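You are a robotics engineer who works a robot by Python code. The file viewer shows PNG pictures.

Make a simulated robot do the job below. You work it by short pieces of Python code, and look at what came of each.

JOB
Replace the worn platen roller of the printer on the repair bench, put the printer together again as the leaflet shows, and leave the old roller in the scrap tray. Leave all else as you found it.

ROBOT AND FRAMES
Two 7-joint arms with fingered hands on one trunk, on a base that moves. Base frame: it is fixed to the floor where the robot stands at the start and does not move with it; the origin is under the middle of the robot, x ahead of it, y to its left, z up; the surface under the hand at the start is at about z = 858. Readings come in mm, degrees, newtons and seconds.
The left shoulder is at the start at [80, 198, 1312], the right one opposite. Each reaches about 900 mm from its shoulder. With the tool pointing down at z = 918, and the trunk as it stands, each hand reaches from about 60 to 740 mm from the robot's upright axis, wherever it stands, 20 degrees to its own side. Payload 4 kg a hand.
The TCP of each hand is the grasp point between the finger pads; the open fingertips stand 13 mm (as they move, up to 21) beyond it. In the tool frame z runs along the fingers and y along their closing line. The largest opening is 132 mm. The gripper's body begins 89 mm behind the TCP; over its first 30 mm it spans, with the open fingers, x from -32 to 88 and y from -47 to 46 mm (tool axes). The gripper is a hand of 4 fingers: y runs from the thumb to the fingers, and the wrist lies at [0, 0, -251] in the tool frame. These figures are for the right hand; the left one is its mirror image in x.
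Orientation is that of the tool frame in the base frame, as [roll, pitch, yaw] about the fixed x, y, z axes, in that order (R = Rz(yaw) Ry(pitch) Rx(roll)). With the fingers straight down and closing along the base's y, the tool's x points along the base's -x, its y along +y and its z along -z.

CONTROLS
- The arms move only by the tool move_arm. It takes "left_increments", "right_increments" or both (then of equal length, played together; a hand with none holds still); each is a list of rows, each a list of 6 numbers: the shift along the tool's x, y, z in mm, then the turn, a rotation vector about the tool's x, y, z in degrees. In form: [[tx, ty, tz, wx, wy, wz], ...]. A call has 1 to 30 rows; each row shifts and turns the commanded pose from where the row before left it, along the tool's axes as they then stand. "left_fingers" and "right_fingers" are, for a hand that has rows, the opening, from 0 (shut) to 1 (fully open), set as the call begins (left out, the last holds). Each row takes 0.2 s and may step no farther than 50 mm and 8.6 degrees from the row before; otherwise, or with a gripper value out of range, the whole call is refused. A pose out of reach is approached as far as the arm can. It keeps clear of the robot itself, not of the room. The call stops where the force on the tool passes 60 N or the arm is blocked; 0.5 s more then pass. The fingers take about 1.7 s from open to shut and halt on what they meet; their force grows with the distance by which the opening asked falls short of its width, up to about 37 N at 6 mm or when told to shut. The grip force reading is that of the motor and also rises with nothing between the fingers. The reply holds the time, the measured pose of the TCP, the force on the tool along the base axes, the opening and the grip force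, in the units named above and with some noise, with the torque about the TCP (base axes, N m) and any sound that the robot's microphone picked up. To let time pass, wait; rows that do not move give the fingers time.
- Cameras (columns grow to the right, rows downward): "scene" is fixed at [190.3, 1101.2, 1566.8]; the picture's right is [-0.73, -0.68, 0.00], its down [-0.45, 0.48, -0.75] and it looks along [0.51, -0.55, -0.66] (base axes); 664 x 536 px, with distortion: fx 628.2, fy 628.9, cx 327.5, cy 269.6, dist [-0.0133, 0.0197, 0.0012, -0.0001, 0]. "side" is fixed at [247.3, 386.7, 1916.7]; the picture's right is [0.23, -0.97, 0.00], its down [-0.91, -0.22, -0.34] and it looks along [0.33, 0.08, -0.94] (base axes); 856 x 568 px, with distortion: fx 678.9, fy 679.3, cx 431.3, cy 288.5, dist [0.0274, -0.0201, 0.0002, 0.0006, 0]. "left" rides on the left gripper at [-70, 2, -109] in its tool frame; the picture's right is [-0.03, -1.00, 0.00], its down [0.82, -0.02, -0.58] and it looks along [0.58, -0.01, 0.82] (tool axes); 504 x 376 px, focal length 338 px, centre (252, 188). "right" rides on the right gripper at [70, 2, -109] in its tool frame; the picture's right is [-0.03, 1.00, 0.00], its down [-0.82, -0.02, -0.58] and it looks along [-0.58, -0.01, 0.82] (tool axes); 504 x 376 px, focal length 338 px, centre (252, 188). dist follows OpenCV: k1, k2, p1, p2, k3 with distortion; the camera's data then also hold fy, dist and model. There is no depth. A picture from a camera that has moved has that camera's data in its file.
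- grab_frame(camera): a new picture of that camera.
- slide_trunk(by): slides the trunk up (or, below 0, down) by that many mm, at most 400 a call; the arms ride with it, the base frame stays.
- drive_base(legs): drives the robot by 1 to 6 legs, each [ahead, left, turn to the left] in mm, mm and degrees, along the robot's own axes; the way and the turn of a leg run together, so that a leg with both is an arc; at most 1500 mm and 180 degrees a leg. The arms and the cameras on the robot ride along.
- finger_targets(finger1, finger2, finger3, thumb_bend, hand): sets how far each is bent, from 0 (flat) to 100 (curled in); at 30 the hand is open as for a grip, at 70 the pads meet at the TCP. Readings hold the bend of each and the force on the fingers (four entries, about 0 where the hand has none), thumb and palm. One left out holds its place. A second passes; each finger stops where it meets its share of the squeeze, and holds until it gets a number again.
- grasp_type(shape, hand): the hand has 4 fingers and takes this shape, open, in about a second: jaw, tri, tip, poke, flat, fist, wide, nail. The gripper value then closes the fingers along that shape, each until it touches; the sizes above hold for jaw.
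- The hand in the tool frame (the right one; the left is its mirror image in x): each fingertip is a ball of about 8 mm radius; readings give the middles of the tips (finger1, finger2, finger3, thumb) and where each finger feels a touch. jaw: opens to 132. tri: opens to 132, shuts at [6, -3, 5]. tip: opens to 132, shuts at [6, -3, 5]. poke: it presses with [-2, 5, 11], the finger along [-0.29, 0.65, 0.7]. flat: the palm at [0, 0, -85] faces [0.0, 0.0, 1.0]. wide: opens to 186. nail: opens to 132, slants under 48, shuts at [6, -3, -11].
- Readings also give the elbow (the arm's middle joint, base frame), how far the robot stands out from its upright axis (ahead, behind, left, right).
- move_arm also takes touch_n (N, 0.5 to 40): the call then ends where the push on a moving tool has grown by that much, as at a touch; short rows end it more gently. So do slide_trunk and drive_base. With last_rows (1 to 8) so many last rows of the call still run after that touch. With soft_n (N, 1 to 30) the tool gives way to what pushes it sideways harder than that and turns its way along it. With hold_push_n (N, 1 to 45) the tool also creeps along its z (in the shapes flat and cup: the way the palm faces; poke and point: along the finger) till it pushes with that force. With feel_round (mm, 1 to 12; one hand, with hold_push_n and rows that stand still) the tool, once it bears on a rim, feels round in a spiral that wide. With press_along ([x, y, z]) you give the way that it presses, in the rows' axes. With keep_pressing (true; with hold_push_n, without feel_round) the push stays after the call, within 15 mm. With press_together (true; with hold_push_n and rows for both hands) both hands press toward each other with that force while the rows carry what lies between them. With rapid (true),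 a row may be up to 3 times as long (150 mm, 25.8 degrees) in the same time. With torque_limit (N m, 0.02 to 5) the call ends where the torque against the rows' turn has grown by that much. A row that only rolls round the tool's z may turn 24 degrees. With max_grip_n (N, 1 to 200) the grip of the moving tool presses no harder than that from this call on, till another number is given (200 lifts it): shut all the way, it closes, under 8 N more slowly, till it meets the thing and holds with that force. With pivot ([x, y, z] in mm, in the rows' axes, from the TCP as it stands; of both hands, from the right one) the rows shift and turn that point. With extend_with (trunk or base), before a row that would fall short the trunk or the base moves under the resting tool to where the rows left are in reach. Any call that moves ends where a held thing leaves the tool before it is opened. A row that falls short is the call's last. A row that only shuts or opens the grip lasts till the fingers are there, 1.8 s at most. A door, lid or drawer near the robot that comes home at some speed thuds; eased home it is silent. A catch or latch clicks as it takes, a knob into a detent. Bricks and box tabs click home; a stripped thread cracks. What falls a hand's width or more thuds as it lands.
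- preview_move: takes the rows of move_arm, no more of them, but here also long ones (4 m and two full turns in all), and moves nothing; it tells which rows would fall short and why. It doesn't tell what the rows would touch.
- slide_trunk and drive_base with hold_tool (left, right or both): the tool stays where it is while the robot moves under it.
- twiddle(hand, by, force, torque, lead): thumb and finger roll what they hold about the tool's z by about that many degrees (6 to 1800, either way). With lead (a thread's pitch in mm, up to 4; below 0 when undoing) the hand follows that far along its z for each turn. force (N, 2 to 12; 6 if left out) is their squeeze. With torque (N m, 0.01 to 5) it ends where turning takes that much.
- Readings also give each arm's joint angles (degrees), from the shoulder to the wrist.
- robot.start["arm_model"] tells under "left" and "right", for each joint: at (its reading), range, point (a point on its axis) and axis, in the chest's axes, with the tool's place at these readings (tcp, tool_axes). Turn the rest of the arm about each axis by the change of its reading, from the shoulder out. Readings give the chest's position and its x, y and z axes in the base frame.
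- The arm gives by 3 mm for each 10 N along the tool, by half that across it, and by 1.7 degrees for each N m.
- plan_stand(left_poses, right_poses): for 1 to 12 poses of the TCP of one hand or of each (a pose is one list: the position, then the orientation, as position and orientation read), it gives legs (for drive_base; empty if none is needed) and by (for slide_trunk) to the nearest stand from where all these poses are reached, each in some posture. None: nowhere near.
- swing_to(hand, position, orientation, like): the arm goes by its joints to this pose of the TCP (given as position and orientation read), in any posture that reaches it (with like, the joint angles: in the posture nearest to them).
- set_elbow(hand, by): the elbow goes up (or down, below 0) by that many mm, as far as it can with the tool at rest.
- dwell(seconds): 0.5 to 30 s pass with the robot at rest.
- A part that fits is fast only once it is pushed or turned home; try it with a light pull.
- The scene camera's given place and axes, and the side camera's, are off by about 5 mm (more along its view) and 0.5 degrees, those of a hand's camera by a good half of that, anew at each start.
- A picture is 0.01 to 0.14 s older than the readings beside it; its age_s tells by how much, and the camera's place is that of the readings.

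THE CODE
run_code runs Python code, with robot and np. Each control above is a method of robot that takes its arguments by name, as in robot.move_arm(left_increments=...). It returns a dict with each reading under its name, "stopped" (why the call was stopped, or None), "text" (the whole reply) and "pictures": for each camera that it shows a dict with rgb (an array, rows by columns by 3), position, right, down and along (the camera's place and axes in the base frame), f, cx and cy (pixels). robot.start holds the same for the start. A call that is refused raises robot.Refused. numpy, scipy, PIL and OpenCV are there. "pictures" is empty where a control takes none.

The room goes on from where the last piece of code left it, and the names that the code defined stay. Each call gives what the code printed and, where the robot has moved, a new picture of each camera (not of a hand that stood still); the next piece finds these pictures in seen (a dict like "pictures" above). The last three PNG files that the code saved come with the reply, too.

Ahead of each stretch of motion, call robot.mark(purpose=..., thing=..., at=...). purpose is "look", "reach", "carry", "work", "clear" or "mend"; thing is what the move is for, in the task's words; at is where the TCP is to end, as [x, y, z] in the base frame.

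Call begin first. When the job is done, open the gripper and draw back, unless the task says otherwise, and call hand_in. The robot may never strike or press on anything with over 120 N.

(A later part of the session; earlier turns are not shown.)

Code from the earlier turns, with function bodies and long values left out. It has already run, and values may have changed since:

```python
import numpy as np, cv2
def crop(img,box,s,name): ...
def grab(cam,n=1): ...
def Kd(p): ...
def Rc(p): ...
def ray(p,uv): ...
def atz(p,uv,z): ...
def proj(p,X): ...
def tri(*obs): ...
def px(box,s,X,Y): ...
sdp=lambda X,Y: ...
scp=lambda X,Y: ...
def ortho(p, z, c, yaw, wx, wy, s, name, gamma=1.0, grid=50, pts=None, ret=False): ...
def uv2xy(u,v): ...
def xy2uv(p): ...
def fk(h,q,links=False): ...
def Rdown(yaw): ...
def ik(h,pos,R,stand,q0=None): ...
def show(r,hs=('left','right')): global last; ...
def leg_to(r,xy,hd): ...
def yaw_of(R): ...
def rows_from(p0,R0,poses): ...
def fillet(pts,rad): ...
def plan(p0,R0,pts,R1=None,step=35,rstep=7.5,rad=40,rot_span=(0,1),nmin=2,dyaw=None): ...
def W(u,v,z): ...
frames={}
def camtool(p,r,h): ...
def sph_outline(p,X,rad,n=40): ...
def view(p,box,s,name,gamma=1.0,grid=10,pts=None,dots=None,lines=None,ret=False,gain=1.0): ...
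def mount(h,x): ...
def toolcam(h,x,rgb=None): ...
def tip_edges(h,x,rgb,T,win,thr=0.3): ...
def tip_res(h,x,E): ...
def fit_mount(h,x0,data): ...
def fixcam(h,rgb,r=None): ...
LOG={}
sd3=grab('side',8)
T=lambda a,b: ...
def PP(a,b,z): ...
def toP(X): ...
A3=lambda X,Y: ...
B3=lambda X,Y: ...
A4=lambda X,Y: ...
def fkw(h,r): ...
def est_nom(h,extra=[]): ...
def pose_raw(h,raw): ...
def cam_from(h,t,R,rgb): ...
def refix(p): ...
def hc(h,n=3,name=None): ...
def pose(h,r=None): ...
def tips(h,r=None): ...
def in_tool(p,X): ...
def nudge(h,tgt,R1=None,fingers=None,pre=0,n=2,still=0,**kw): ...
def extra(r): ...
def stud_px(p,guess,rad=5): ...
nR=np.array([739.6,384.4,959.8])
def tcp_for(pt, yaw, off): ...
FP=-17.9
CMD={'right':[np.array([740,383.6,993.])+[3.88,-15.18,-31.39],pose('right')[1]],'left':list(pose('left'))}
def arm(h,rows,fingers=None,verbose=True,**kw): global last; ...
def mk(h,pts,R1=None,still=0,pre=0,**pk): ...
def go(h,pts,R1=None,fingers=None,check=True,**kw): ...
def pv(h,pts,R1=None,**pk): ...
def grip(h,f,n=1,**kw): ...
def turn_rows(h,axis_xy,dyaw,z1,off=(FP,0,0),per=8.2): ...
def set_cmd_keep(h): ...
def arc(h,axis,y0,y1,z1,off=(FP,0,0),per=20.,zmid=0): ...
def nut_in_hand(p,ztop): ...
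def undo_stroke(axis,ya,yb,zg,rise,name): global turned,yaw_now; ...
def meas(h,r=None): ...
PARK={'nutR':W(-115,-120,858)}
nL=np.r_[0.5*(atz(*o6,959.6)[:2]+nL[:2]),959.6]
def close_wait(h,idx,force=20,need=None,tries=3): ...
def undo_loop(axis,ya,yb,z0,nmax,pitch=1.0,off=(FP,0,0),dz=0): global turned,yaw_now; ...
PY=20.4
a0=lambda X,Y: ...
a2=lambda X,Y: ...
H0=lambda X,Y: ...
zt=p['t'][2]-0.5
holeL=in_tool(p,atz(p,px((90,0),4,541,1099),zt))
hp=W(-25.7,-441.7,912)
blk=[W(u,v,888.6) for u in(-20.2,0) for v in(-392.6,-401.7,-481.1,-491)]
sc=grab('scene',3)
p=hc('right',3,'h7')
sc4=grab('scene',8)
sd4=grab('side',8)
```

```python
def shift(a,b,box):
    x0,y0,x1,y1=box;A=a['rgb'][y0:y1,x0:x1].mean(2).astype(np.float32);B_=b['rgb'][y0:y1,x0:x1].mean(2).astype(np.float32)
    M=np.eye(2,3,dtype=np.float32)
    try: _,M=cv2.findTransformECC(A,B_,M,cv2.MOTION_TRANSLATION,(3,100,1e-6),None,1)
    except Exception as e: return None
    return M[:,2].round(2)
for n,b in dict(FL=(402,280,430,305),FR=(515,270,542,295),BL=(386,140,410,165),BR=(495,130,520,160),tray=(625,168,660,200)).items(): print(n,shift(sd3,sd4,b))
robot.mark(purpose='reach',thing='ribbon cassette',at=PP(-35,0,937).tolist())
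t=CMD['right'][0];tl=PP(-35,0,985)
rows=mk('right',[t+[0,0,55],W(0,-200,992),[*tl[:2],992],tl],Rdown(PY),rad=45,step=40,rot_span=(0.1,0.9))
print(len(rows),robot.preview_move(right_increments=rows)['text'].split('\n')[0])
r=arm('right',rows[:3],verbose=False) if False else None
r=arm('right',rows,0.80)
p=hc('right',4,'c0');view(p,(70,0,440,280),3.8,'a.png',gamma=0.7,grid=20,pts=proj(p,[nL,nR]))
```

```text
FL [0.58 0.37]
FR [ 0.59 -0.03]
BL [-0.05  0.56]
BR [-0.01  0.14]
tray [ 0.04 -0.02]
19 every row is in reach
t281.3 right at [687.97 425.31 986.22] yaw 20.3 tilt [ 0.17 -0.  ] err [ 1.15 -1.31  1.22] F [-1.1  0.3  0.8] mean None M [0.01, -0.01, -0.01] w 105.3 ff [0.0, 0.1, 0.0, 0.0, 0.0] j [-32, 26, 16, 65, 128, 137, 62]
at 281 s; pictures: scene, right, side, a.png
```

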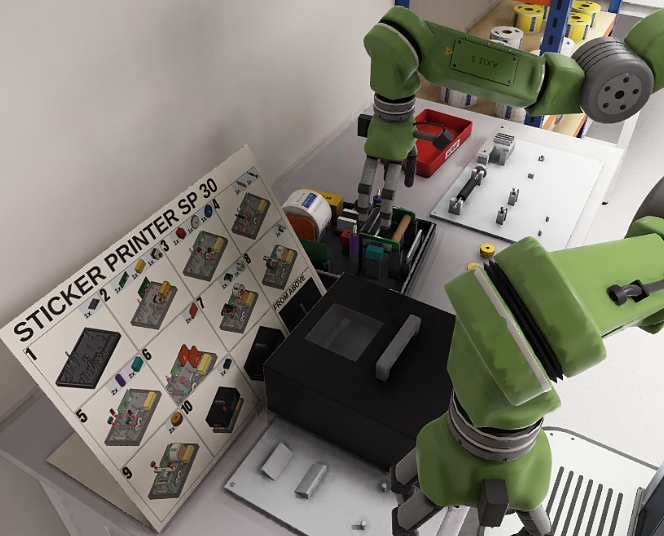

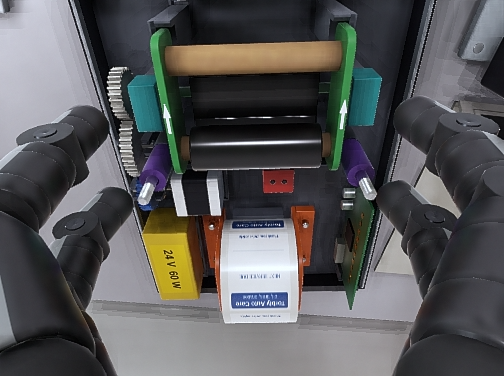

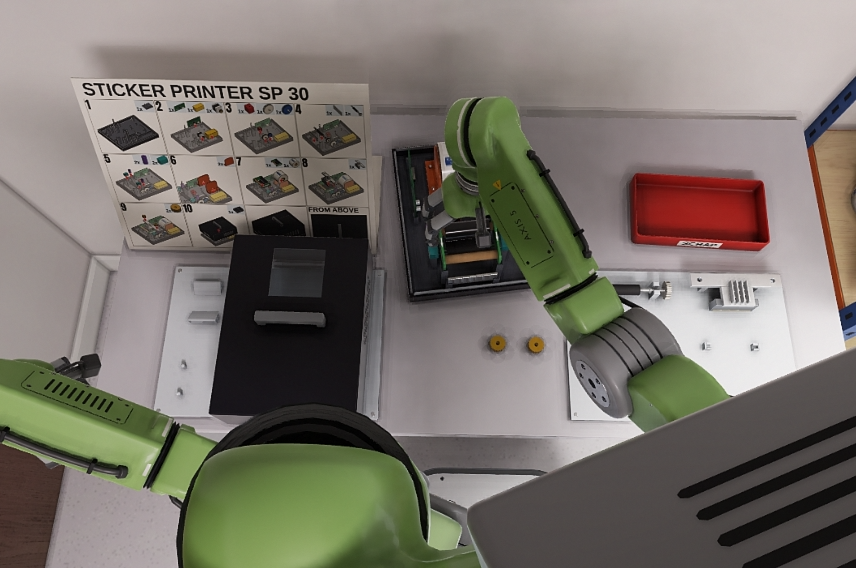

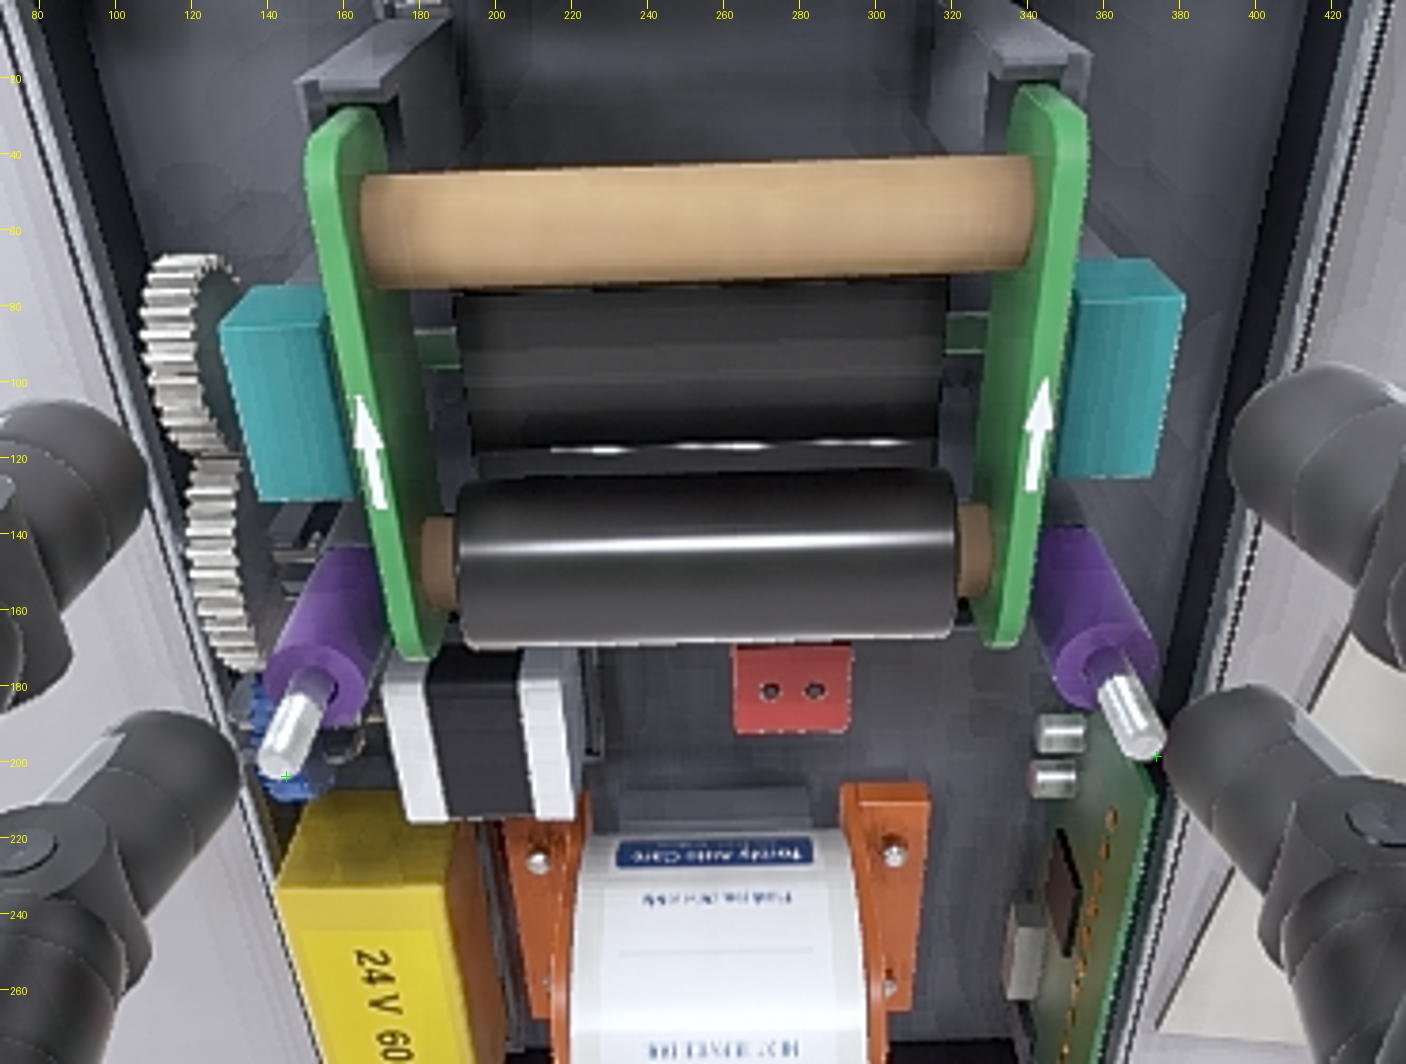

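```python
p=frames['c0'];C0=lambda X,Y:(p,px((70,0),3.8,X,Y))
print('tail R',tri(C0(381,509),H0(777,93)),'tail L',tri(C0(1032,490),H0(772,777)))
for n,q in dict(tailR=(381,509),tailL=(1032,490),outR1=(310,180),inR1=(337,180),outL1=(1088,170),inL1=(1060,170),outR2=(388,630),outL2=(1022,620)).items(): print(n,toP(atz(*C0(*q),936.6)))
for n,q in dict(capR_FO=(220,325),capR_BO=(259,501),capL_FO=(1184,296),capL_BO=(1153,477)).items(): print(n,toP(atz(*C0(*q),924.3)))
for n,q in dict(studR=(279,760),studL=(1145,742)).items(): print(n,toP(atz(*C0(*q),959.4)))
print(toP(p['t']),toP(CMD['right'][0]))
```

```text
tail R (array([ 621.1,  402.3, 1095. ]), [0.0, 0.0]) tail L (array([ 621.1,  402.3, 1095. ]), [0.0, 0.0])
tailR [-27.8 -45.  936.6]
tailL [-27.7  43.1 936.6]
outR1 [-70.2 -46.  936.6]
inR1 [-70.1 -42.8 936.6]
outL1 [-68.3  44.7 936.6]
inL1 [-68.4  41.4 936.6]
outR2 [ -8.5 -47.4 936.6]
outL2 [ -7.3  44.1 936.6]
capR_FO [-49.6 -65.4 924.3]
capR_BO [-23.6 -66.1 924.3]
capL_FO [-49.3  63.1 924.3]
capL_BO [-23.2  63.6 924.3]
studR [ -2.7 -58.5 959.4]
studL [ -2.   56.1 959.4]
[-34.4  -2.2 986.2] [-34.8  -0.4 985.3]
at 281 s; pictures: none, as the robot has not moved
```

```python
d=PP(-36.2,-1.2,0)-PP(-34.4,-2.2,0);tl=CMD['right'][0]+d;tl[2]=936.6
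r=go('right',[[*tl[:2],965],tl],Rdown(20.3),step=10,rad=8,touch_n=4)
p=hc('right',3,'c1');view(p,(70,0,440,280),3.5,'a.png',gamma=0.7,grid=20)
print(toP(p['t']))
```

```text
t283.8 right at [686.51 428.46 938.17] yaw 20.3 tilt [ 0.21 -0.08] err [1.44 1.86 1.57] F [0.  0.5 0. ] mean None M [-0.02, 0.02, -0.01] w 105.3 ff [0.0, 0.1, 0.1, 0.0, 0.0] j [-32, 28, 9, 63, 136, 124, 71]
[-34.3   2.  938.2]
at 284 s; pictures: scene, right, side, a.png
```

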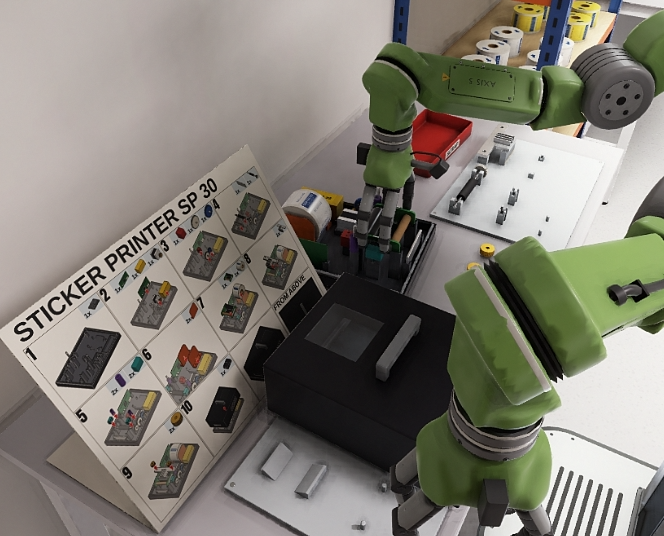

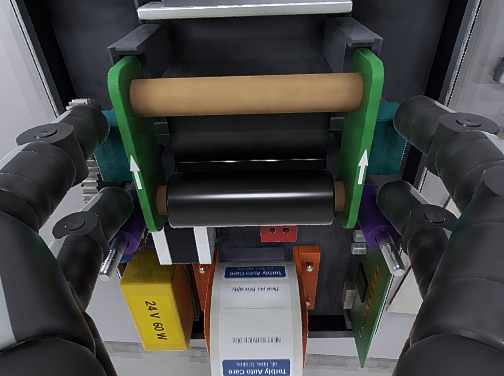

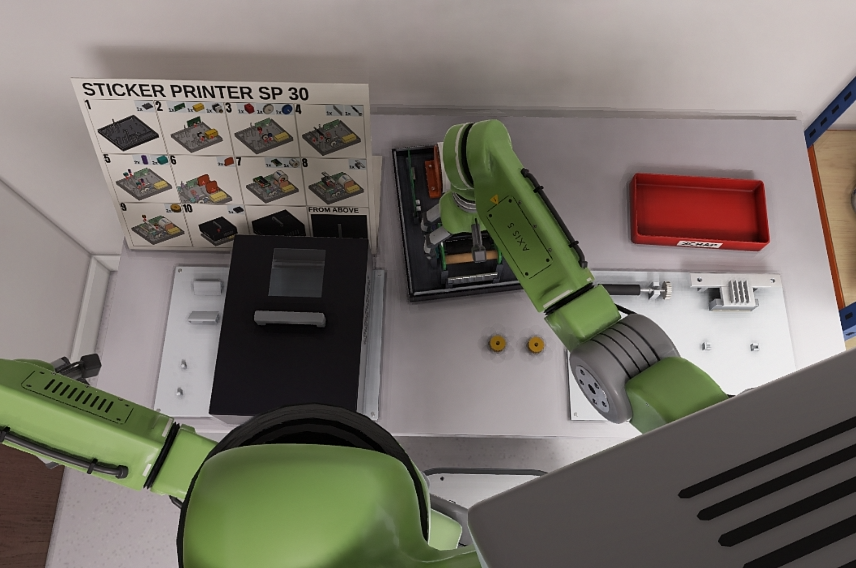

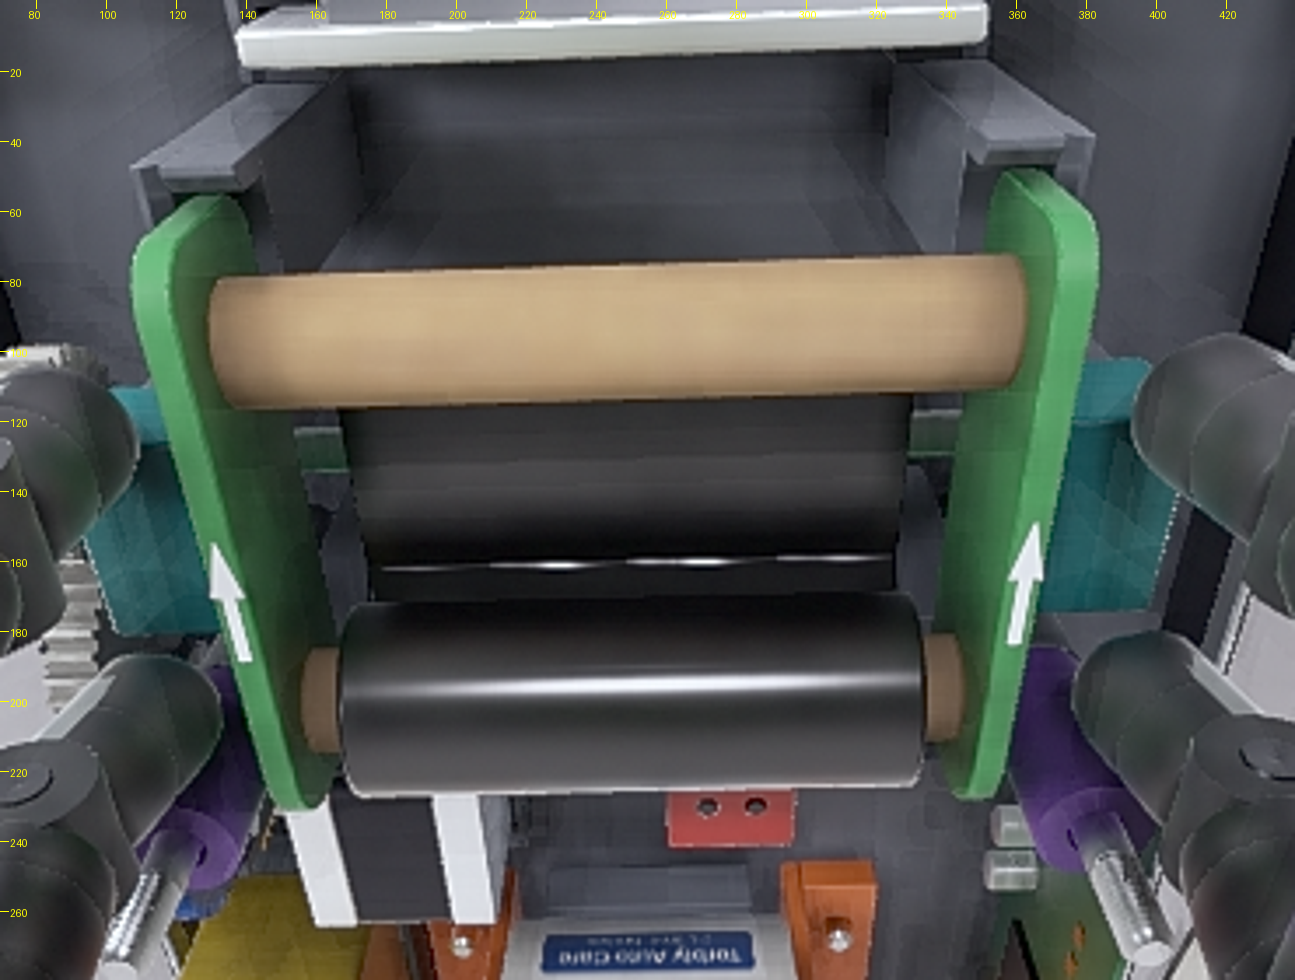

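```python
def ob(name,box,s):
    q=frames[name];return lambda X,Y:(q,px(box,s,X,Y))
C0=ob('c0',(70,0),3.8);C1=ob('c1',(70,0),3.5);H0=ob('h0',(90,0),4.2)
print(tri(C0(381,509),H0(777,93),C1(245,660),A3(563,212)),tri(C0(1032,490),H0(772,777),C1(1013,643),A4(868,953)))
p=frames['c1']
a=in_tool(p,atz(*C1(245,660),936.6));b=in_tool(p,atz(*C1(1013,643),936.6));print(a,b,(a+b)/2,np.degrees(np.arctan2(b[0]-a[0],b[1]-a[1])))
m=(a+b)/2
# arrow tails are 8.5 mm behind the caps' middle
r=arm('right',[[m[0]+8.5,m[1],1.2,0,0,0]])
r=close_wait('right',(0,1,2,4),force=20,need=14);show(r,('right',));print(r['right_fingertips'],r.get('right_touch'),r.get('right_mean force'))
p=hc('right',3,'c2');LOG['cass_home']=(CMD['right'][0].copy(),CMD['right'][1].copy(),meas('right'));print(LOG['cass_home'][0],LOG['cass_home'][2][0])
view(p,(70,0,440,280),3.5,'a.png',gamma=0.7,grid=20)
```

```text
(array([709.4, 387.7, 936.5]), [0.8, 0.0, 0.7, 0.2]) (array([679. , 470.5, 936.6]), [0.9, 0.3, 0.3, 0.6])
[ -7.   -45.53   1.71] [-7.33 42.25  1.57] [-7.17 -1.64  1.64] -0.21581973858246825
t284.5 right at [686.41 425.03 938.13] yaw 20.2 tilt [ 0.24 -0.02] err [ 1.67 -0.03  2.34] F [0.  0.  0.9] mean None M [-0.01, 0.02, -0.09] w 105.3 ff [0.0, 0.7, 0.3, 0.0, 0.0] j [-32, 27, 10, 64, 136, 125, 71]
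   tips [[18.3, 60.1, 5.8], [-17.1, 61.0, 5.0], [-18.2, -59.9, 5.0], [17.5, -61.4, 5.6]] touch [None, [-13.7, 64.7, 13.0], [-14.1, -64.8, 13.0], None]
t 286.2 stopped: None
  right [686.5, 424.9, 938.7] [-179.7, 0.3, -159.9] F [0.9, 1.7, 1.1] M [-0.07, -0.1, -0.1] w 84.7 g 20.2 ff [18.1, 18.5, 19.4, 0.0, 16.7, 0.0] q [-32.3, 27.2, 9.6, 63.6, 136.0, 124.7, 71.0]
[[18.0, 49.8, 4.7], [-17.5, 50.4, 5.2], [-17.7, -50.9, 4.8], [18.2, -51.5, 5.6]] [[17.7, 45.5, 5.2], [-17.9, 46.7, 6.0], [-17.7, -46.2, 5.1], [18.0, -46.8, 5.1]] [1.2, 0.73, 0.91]
[685.38 425.18 936.87] [686.04 425.54 938.34]
at 286 s; pictures: scene, right, side, a.png
```

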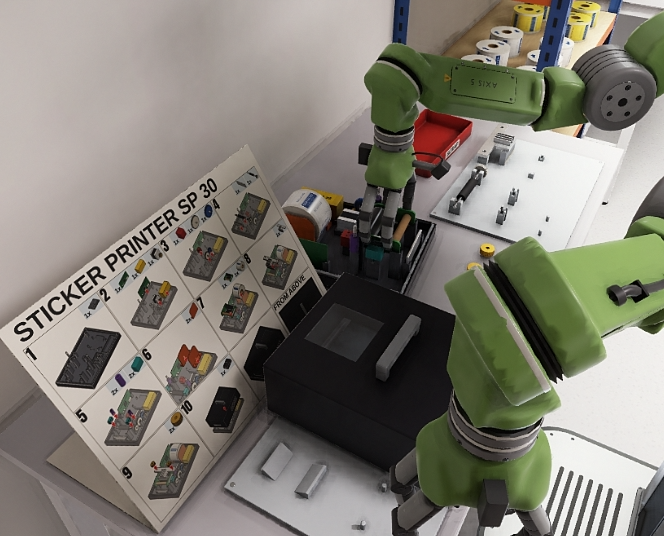

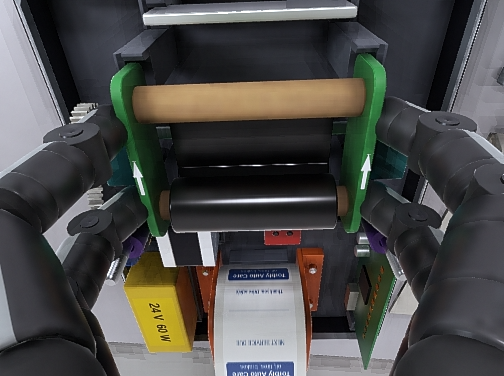

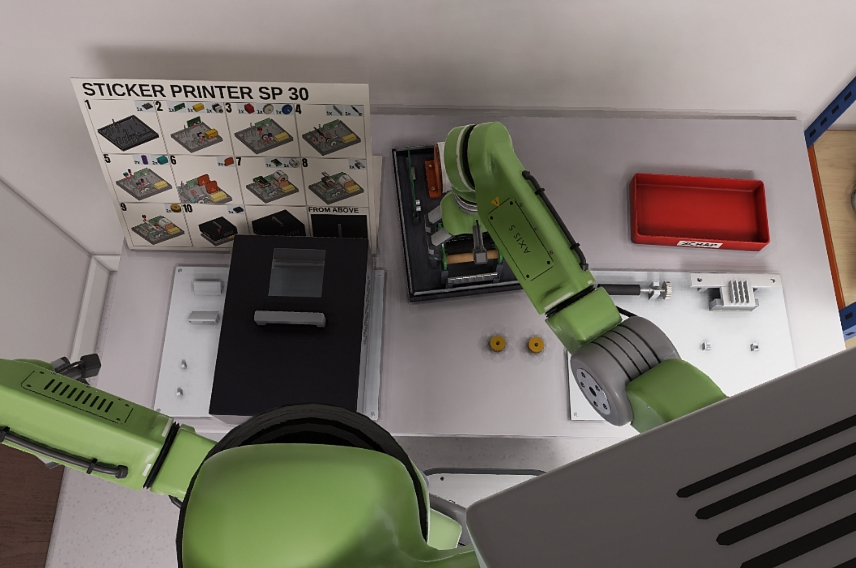

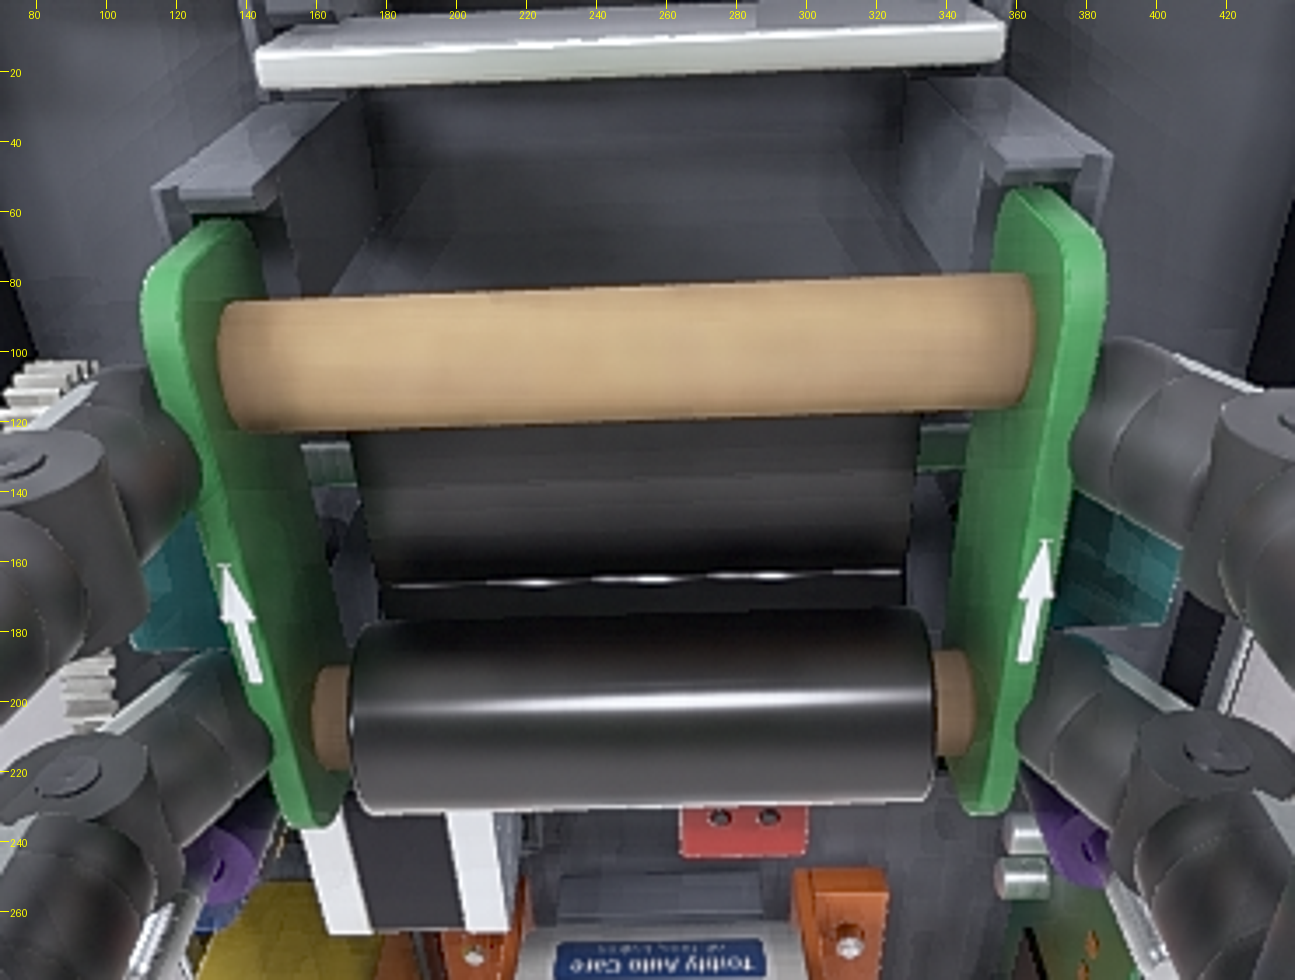

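```python
PARK['cass']=W(-140,40,876)
robot.mark(purpose='carry',thing='ribbon cassette',at=PARK['cass'].tolist())
t=CMD['right'][0].copy()
r=go('right',[t+[0,0,18]],step=5,touch_n=9)
p=hc('right',3,'c3');view(p,(70,0,440,280),3.5,'a.png',gamma=0.7,grid=20)
sc=grab('scene',3);view(sc,(325,150,445,290),7,'c.png',gamma=0.7)
```

```text
t287.5 right at [686.32 423.83 954.98] yaw 20.2 tilt [ 0.25 -0.09] err [ 0.94 -1.35  0.12] F [ 0.5 -0.2 -0.7] mean None M [0.02, 0.01, -0.03] w 83.9 ff [17.9, 17.9, 19.3, 0.0, 16.6] j [-32, 26, 12, 65, 134, 129, 68]
   ['heard: pop']
   tips [[18.0, 49.8, 4.7], [-17.5, 50.4, 5.2], [-17.7, -50.9, 4.8], [18.2, -51.5, 5.6]] touch [[17.4, 44.9, 5.0], [-18.5, 45.8, 4.3], [-17.7, -46.0, 5.6], [18.5, -47.5, 5.0]]
at 288 s; pictures: scene, right, side, a.png, c.png
```

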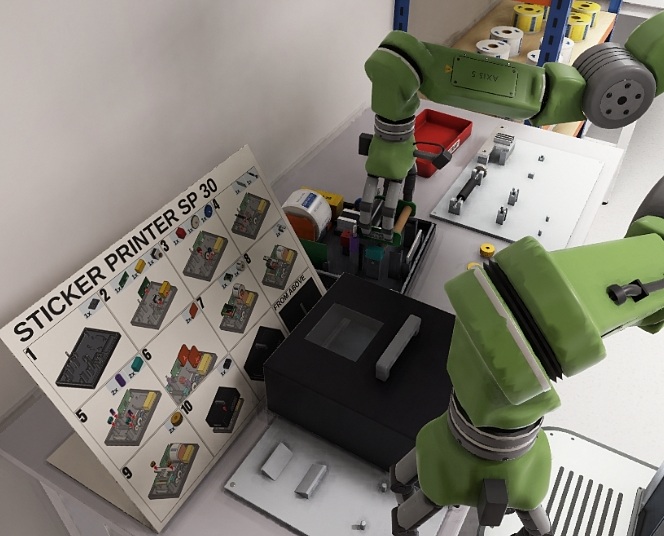

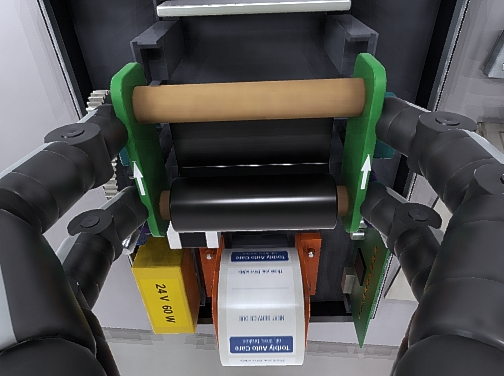

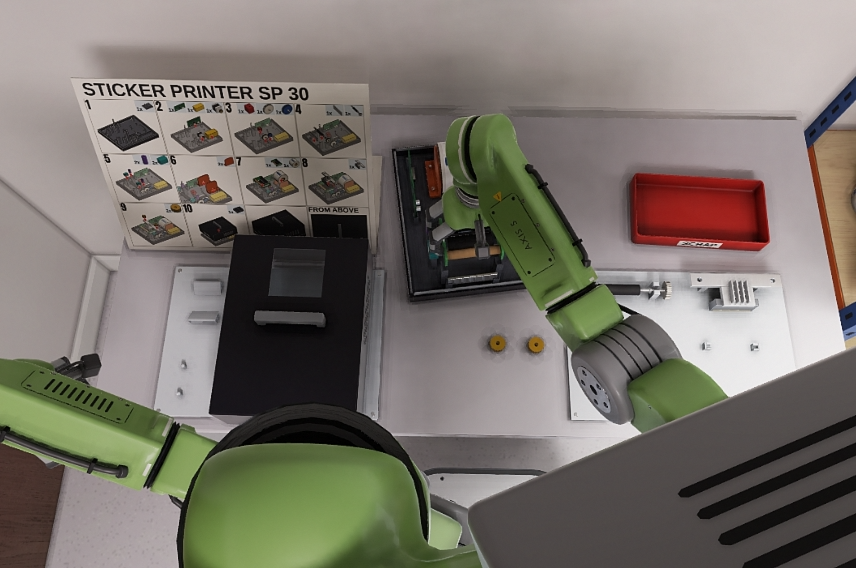

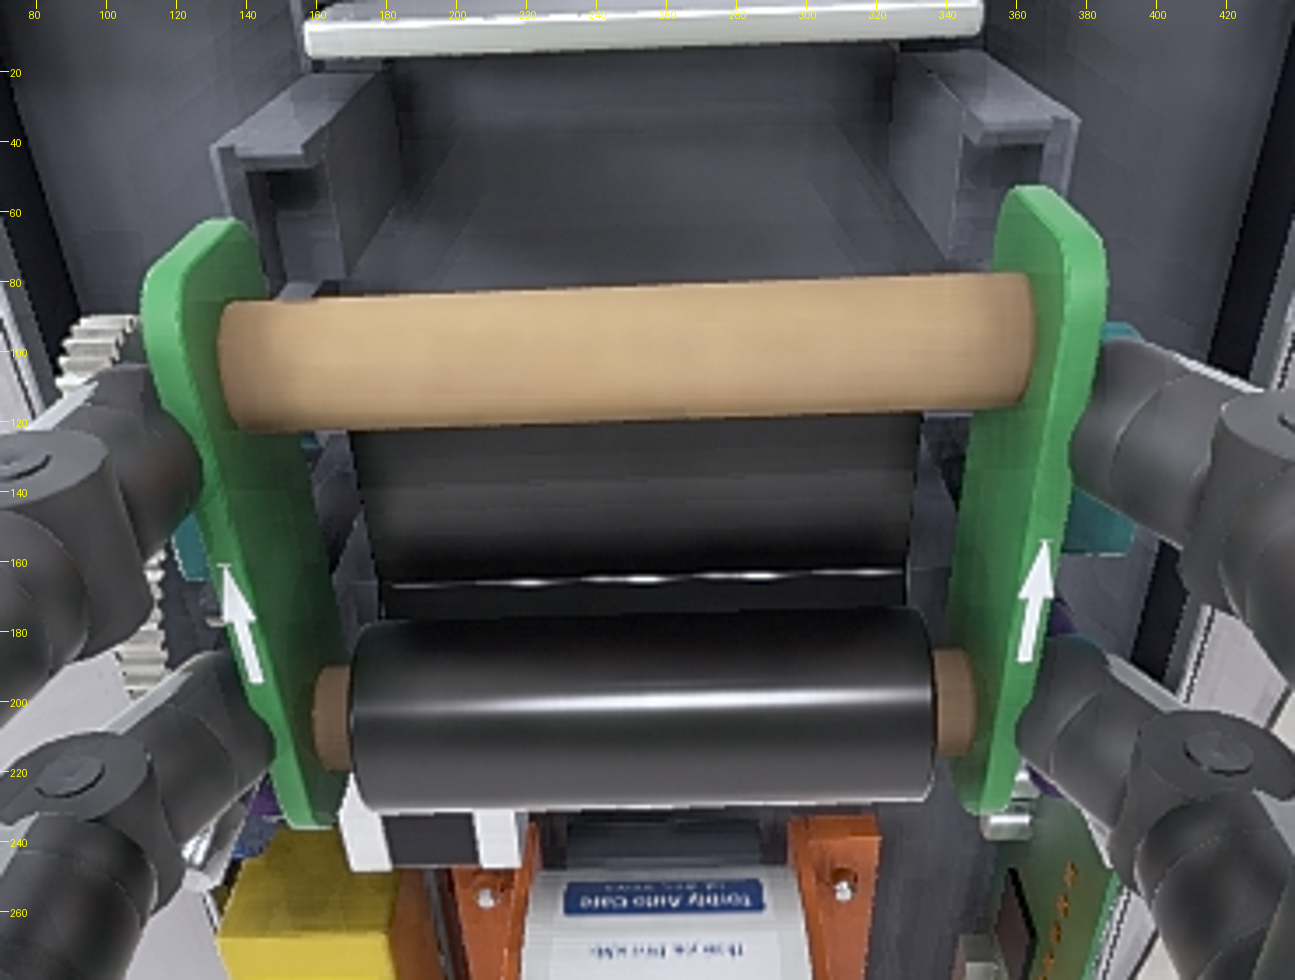

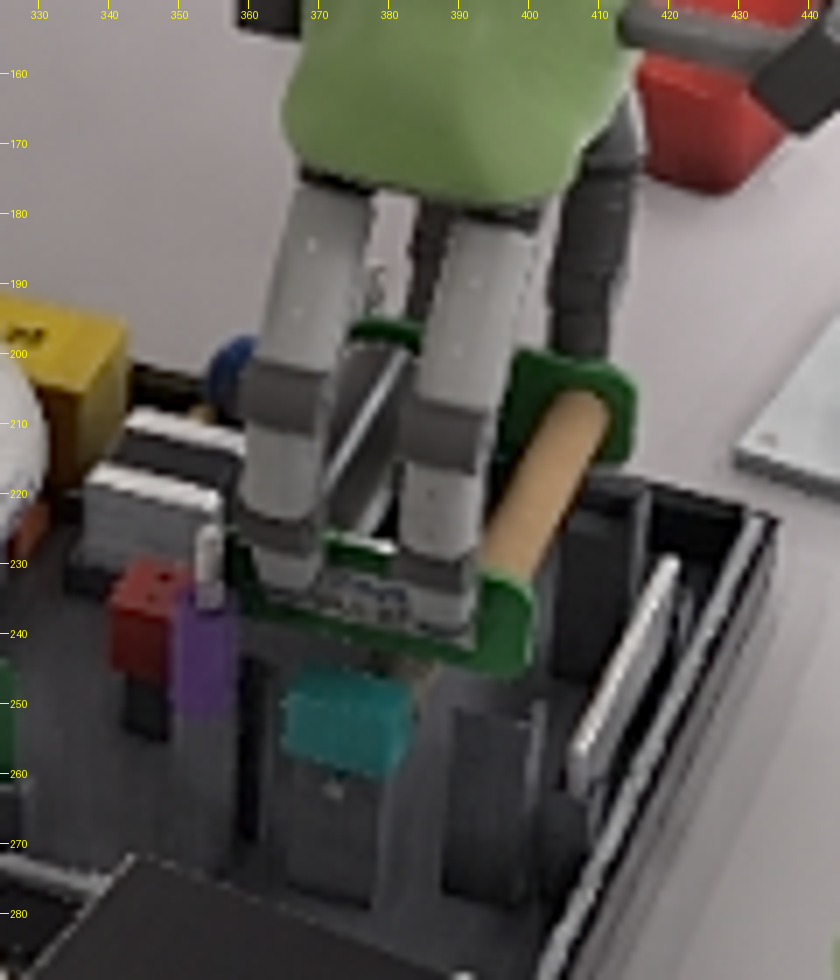

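```python
t=CMD['right'][0].copy();pk=PARK['cass']
r=go('right',[t+[0,0,22],[*(0.75*pk[:2]+0.25*t[:2]),975],[*pk[:2],925],[*pk[:2],888]],Rdown(20.3),rad=35,step=28)
r=go('right',[[*pk[:2],868]],step=3,touch_n=3)
p=hc('right',3,'c4');view(p,(70,0,440,280),3.5,'a.png',gamma=0.7,grid=20)
```

```text
t290.2 right at [504.44 439.5  890.9 ] yaw 20.2 tilt [-0.31 -0.07] err [-0.22  0.75  2.9 ] F [ 0.3  0.5 -1.3] mean None M [0.01, 0.0, -0.02] w 83.9 ff [17.9, 17.8, 19.1, 0.0, 16.7] j [-51, 8, 10, 82, 136, 126, 89]
   tips [[18.0, 49.8, 4.7], [-17.5, 50.4, 5.2], [-17.7, -50.9, 4.8], [18.2, -51.5, 5.6]] touch [[18.1, 44.9, 4.6], [-18.5, 45.8, 4.6], [-17.7, -45.9, 4.5], [17.6, -47.9, 4.3]]
t292.2 right at [504.05 438.91 878.9 ] yaw 20.2 tilt [-0.31 -0.06] err [-0.61  0.16 10.9 ] F [ 0.8  0.  -0.3] mean None M [-0.01, 0.0, 0.01] w 83.9 ff [18.0, 17.9, 19.1, 0.0, 16.8] j [-51, 9, 9, 81, 137, 123, 91]
   STOP stopped in row 7 (right hand): the force on the tool changed by as much as was asked; the commanded pose now lies on the row's line, as far along as the tool got
   tips [[18.0, 49.8, 4.7], [-17.5, 50.4, 5.2], [-17.7, -50.9, 4.8], [18.2, -51.5, 5.6]] touch [[17.6, 44.8, 5.0], [-18.2, 46.0, 5.5], [-18.0, -45.8, 5.1], [17.6, -46.9, 5.4]]
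at 292 s; pictures: scene, right, side, a.png
```

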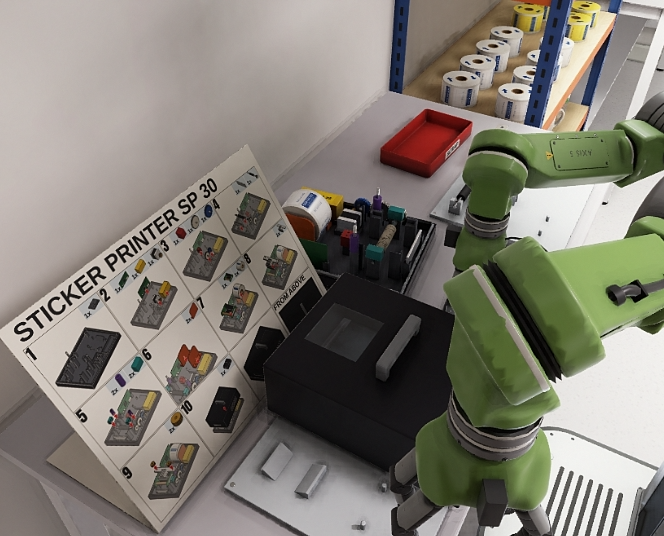

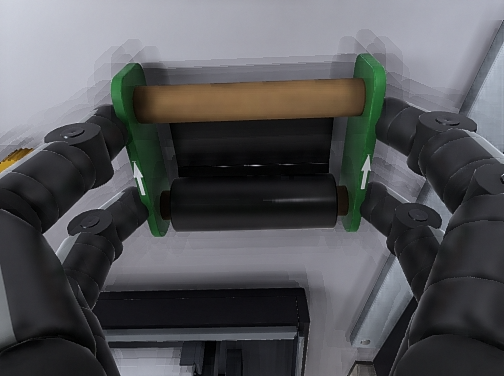

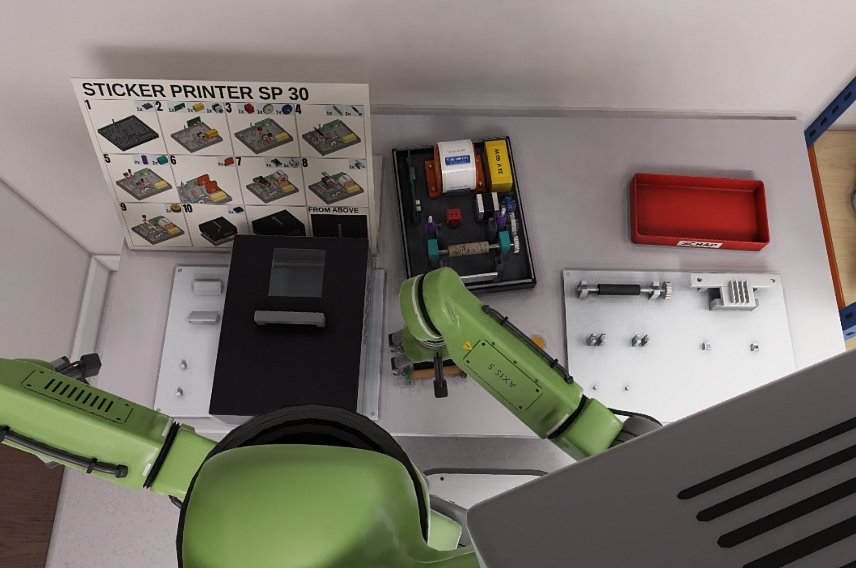

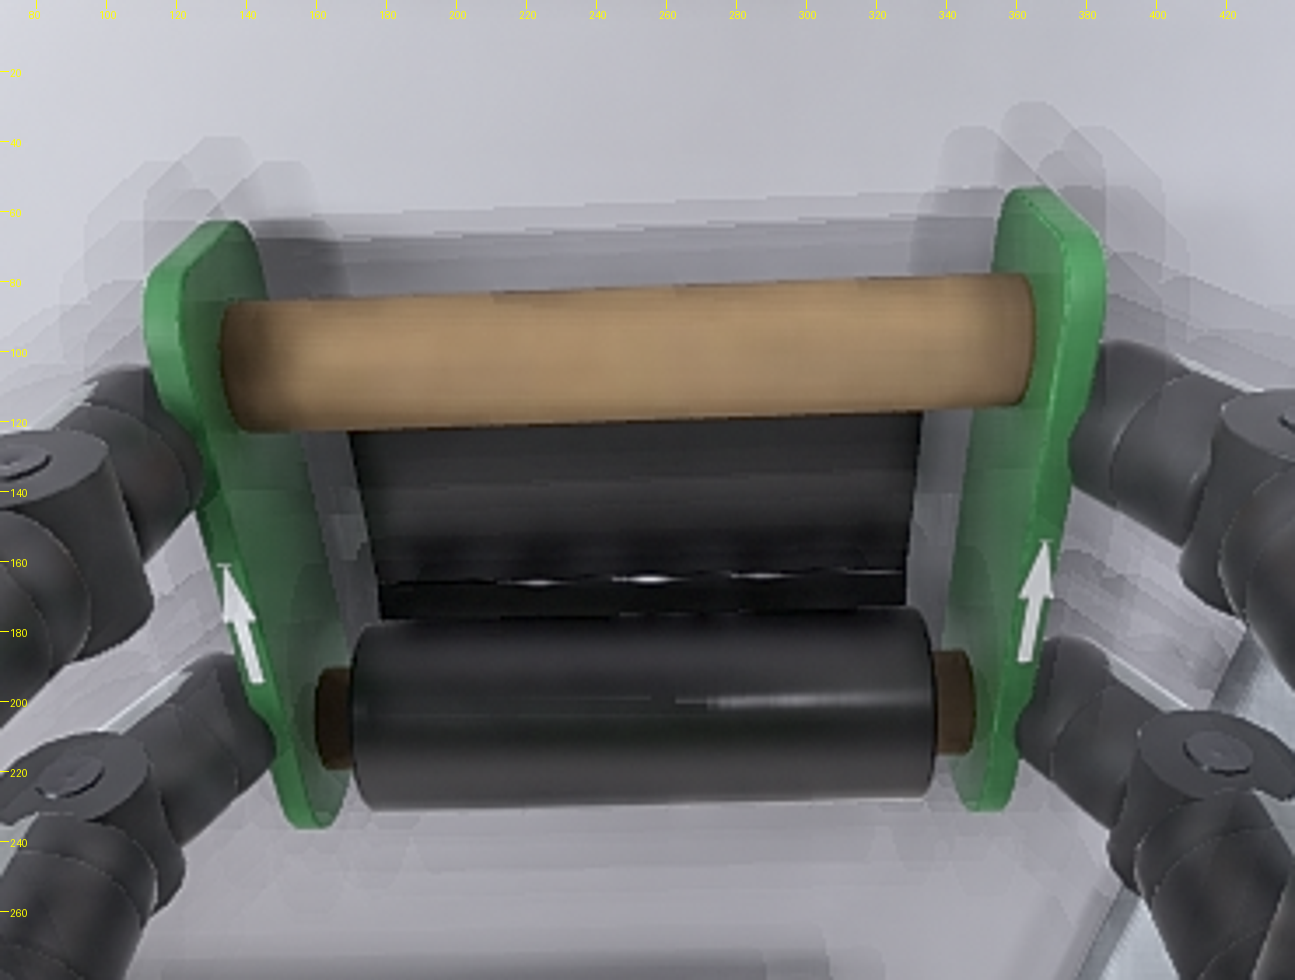

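```python
robot.mark(purpose='clear',thing='ribbon cassette',at=(CMD['right'][0]+[0,0,50]).tolist())
r=arm('right',[[0,0,0.3,0,0,0],[0]*6,[0]*6],0.79,max_grip_n=200)
LOG['cass_park']=(CMD['right'][0].copy(),CMD['right'][1].copy(),meas('right'))
frames['c5']=hc('right',3)
t=CMD['right'][0];tl=tcp_for(PP(-36.4,56.5,972),20.3,(FP,0,0))
robot.mark(purpose='reach',thing='left bearing cap',at=[*tl[:2],926])
rows=mk('right',[t+[0,0,60],[*(0.5*(t[:2]+tl[:2])),975],tl],Rdown(20.3),rad=40,step=30)
print(len(rows),robot.preview_move(right_increments=rows)['text'].split('\n')[0])
r=arm('right',rows[:3],verbose=False) if False else None
r=arm('right',rows)
p=hc('right',4,'k0');view(p,(0,0,380,260),3.8,'a.png',gamma=0.6,grid=20)
sc5=grab('scene',4);view(sc5,(325,175,445,295),8,'b.png',gamma=0.6,grid=10)
```

```text
t293.9 right at [503.68 438.86 879.42] yaw 20.2 tilt [-0.31  0.01] err [-0.37 -0.04  0.83] F [ 0.  -0.7 -0.1] mean [0.46, 0.13, 0.16] M [0.02, 0.02, 0.01] w 104.3 ff [0.1, 0.1, 0.0, 0.0, 0.0] j [-51, 9, 9, 82, 137, 123, 90]
10 every row is in reach
t296.2 right at [648.95 472.36 972.95] yaw 20.2 tilt [-0.45 -0.1 ] err [-0.07 -0.51  0.95] F [-0.3  0.4 -0.2] mean None M [0.01, -0.02, -0.03] w 104.3 ff [0.0, 0.0, 0.1, 0.1, 0.1] j [-38, 30, 12, 63, 132, 132, 72]
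at 296 s; pictures: scene, right, side, a.png, b.png
```

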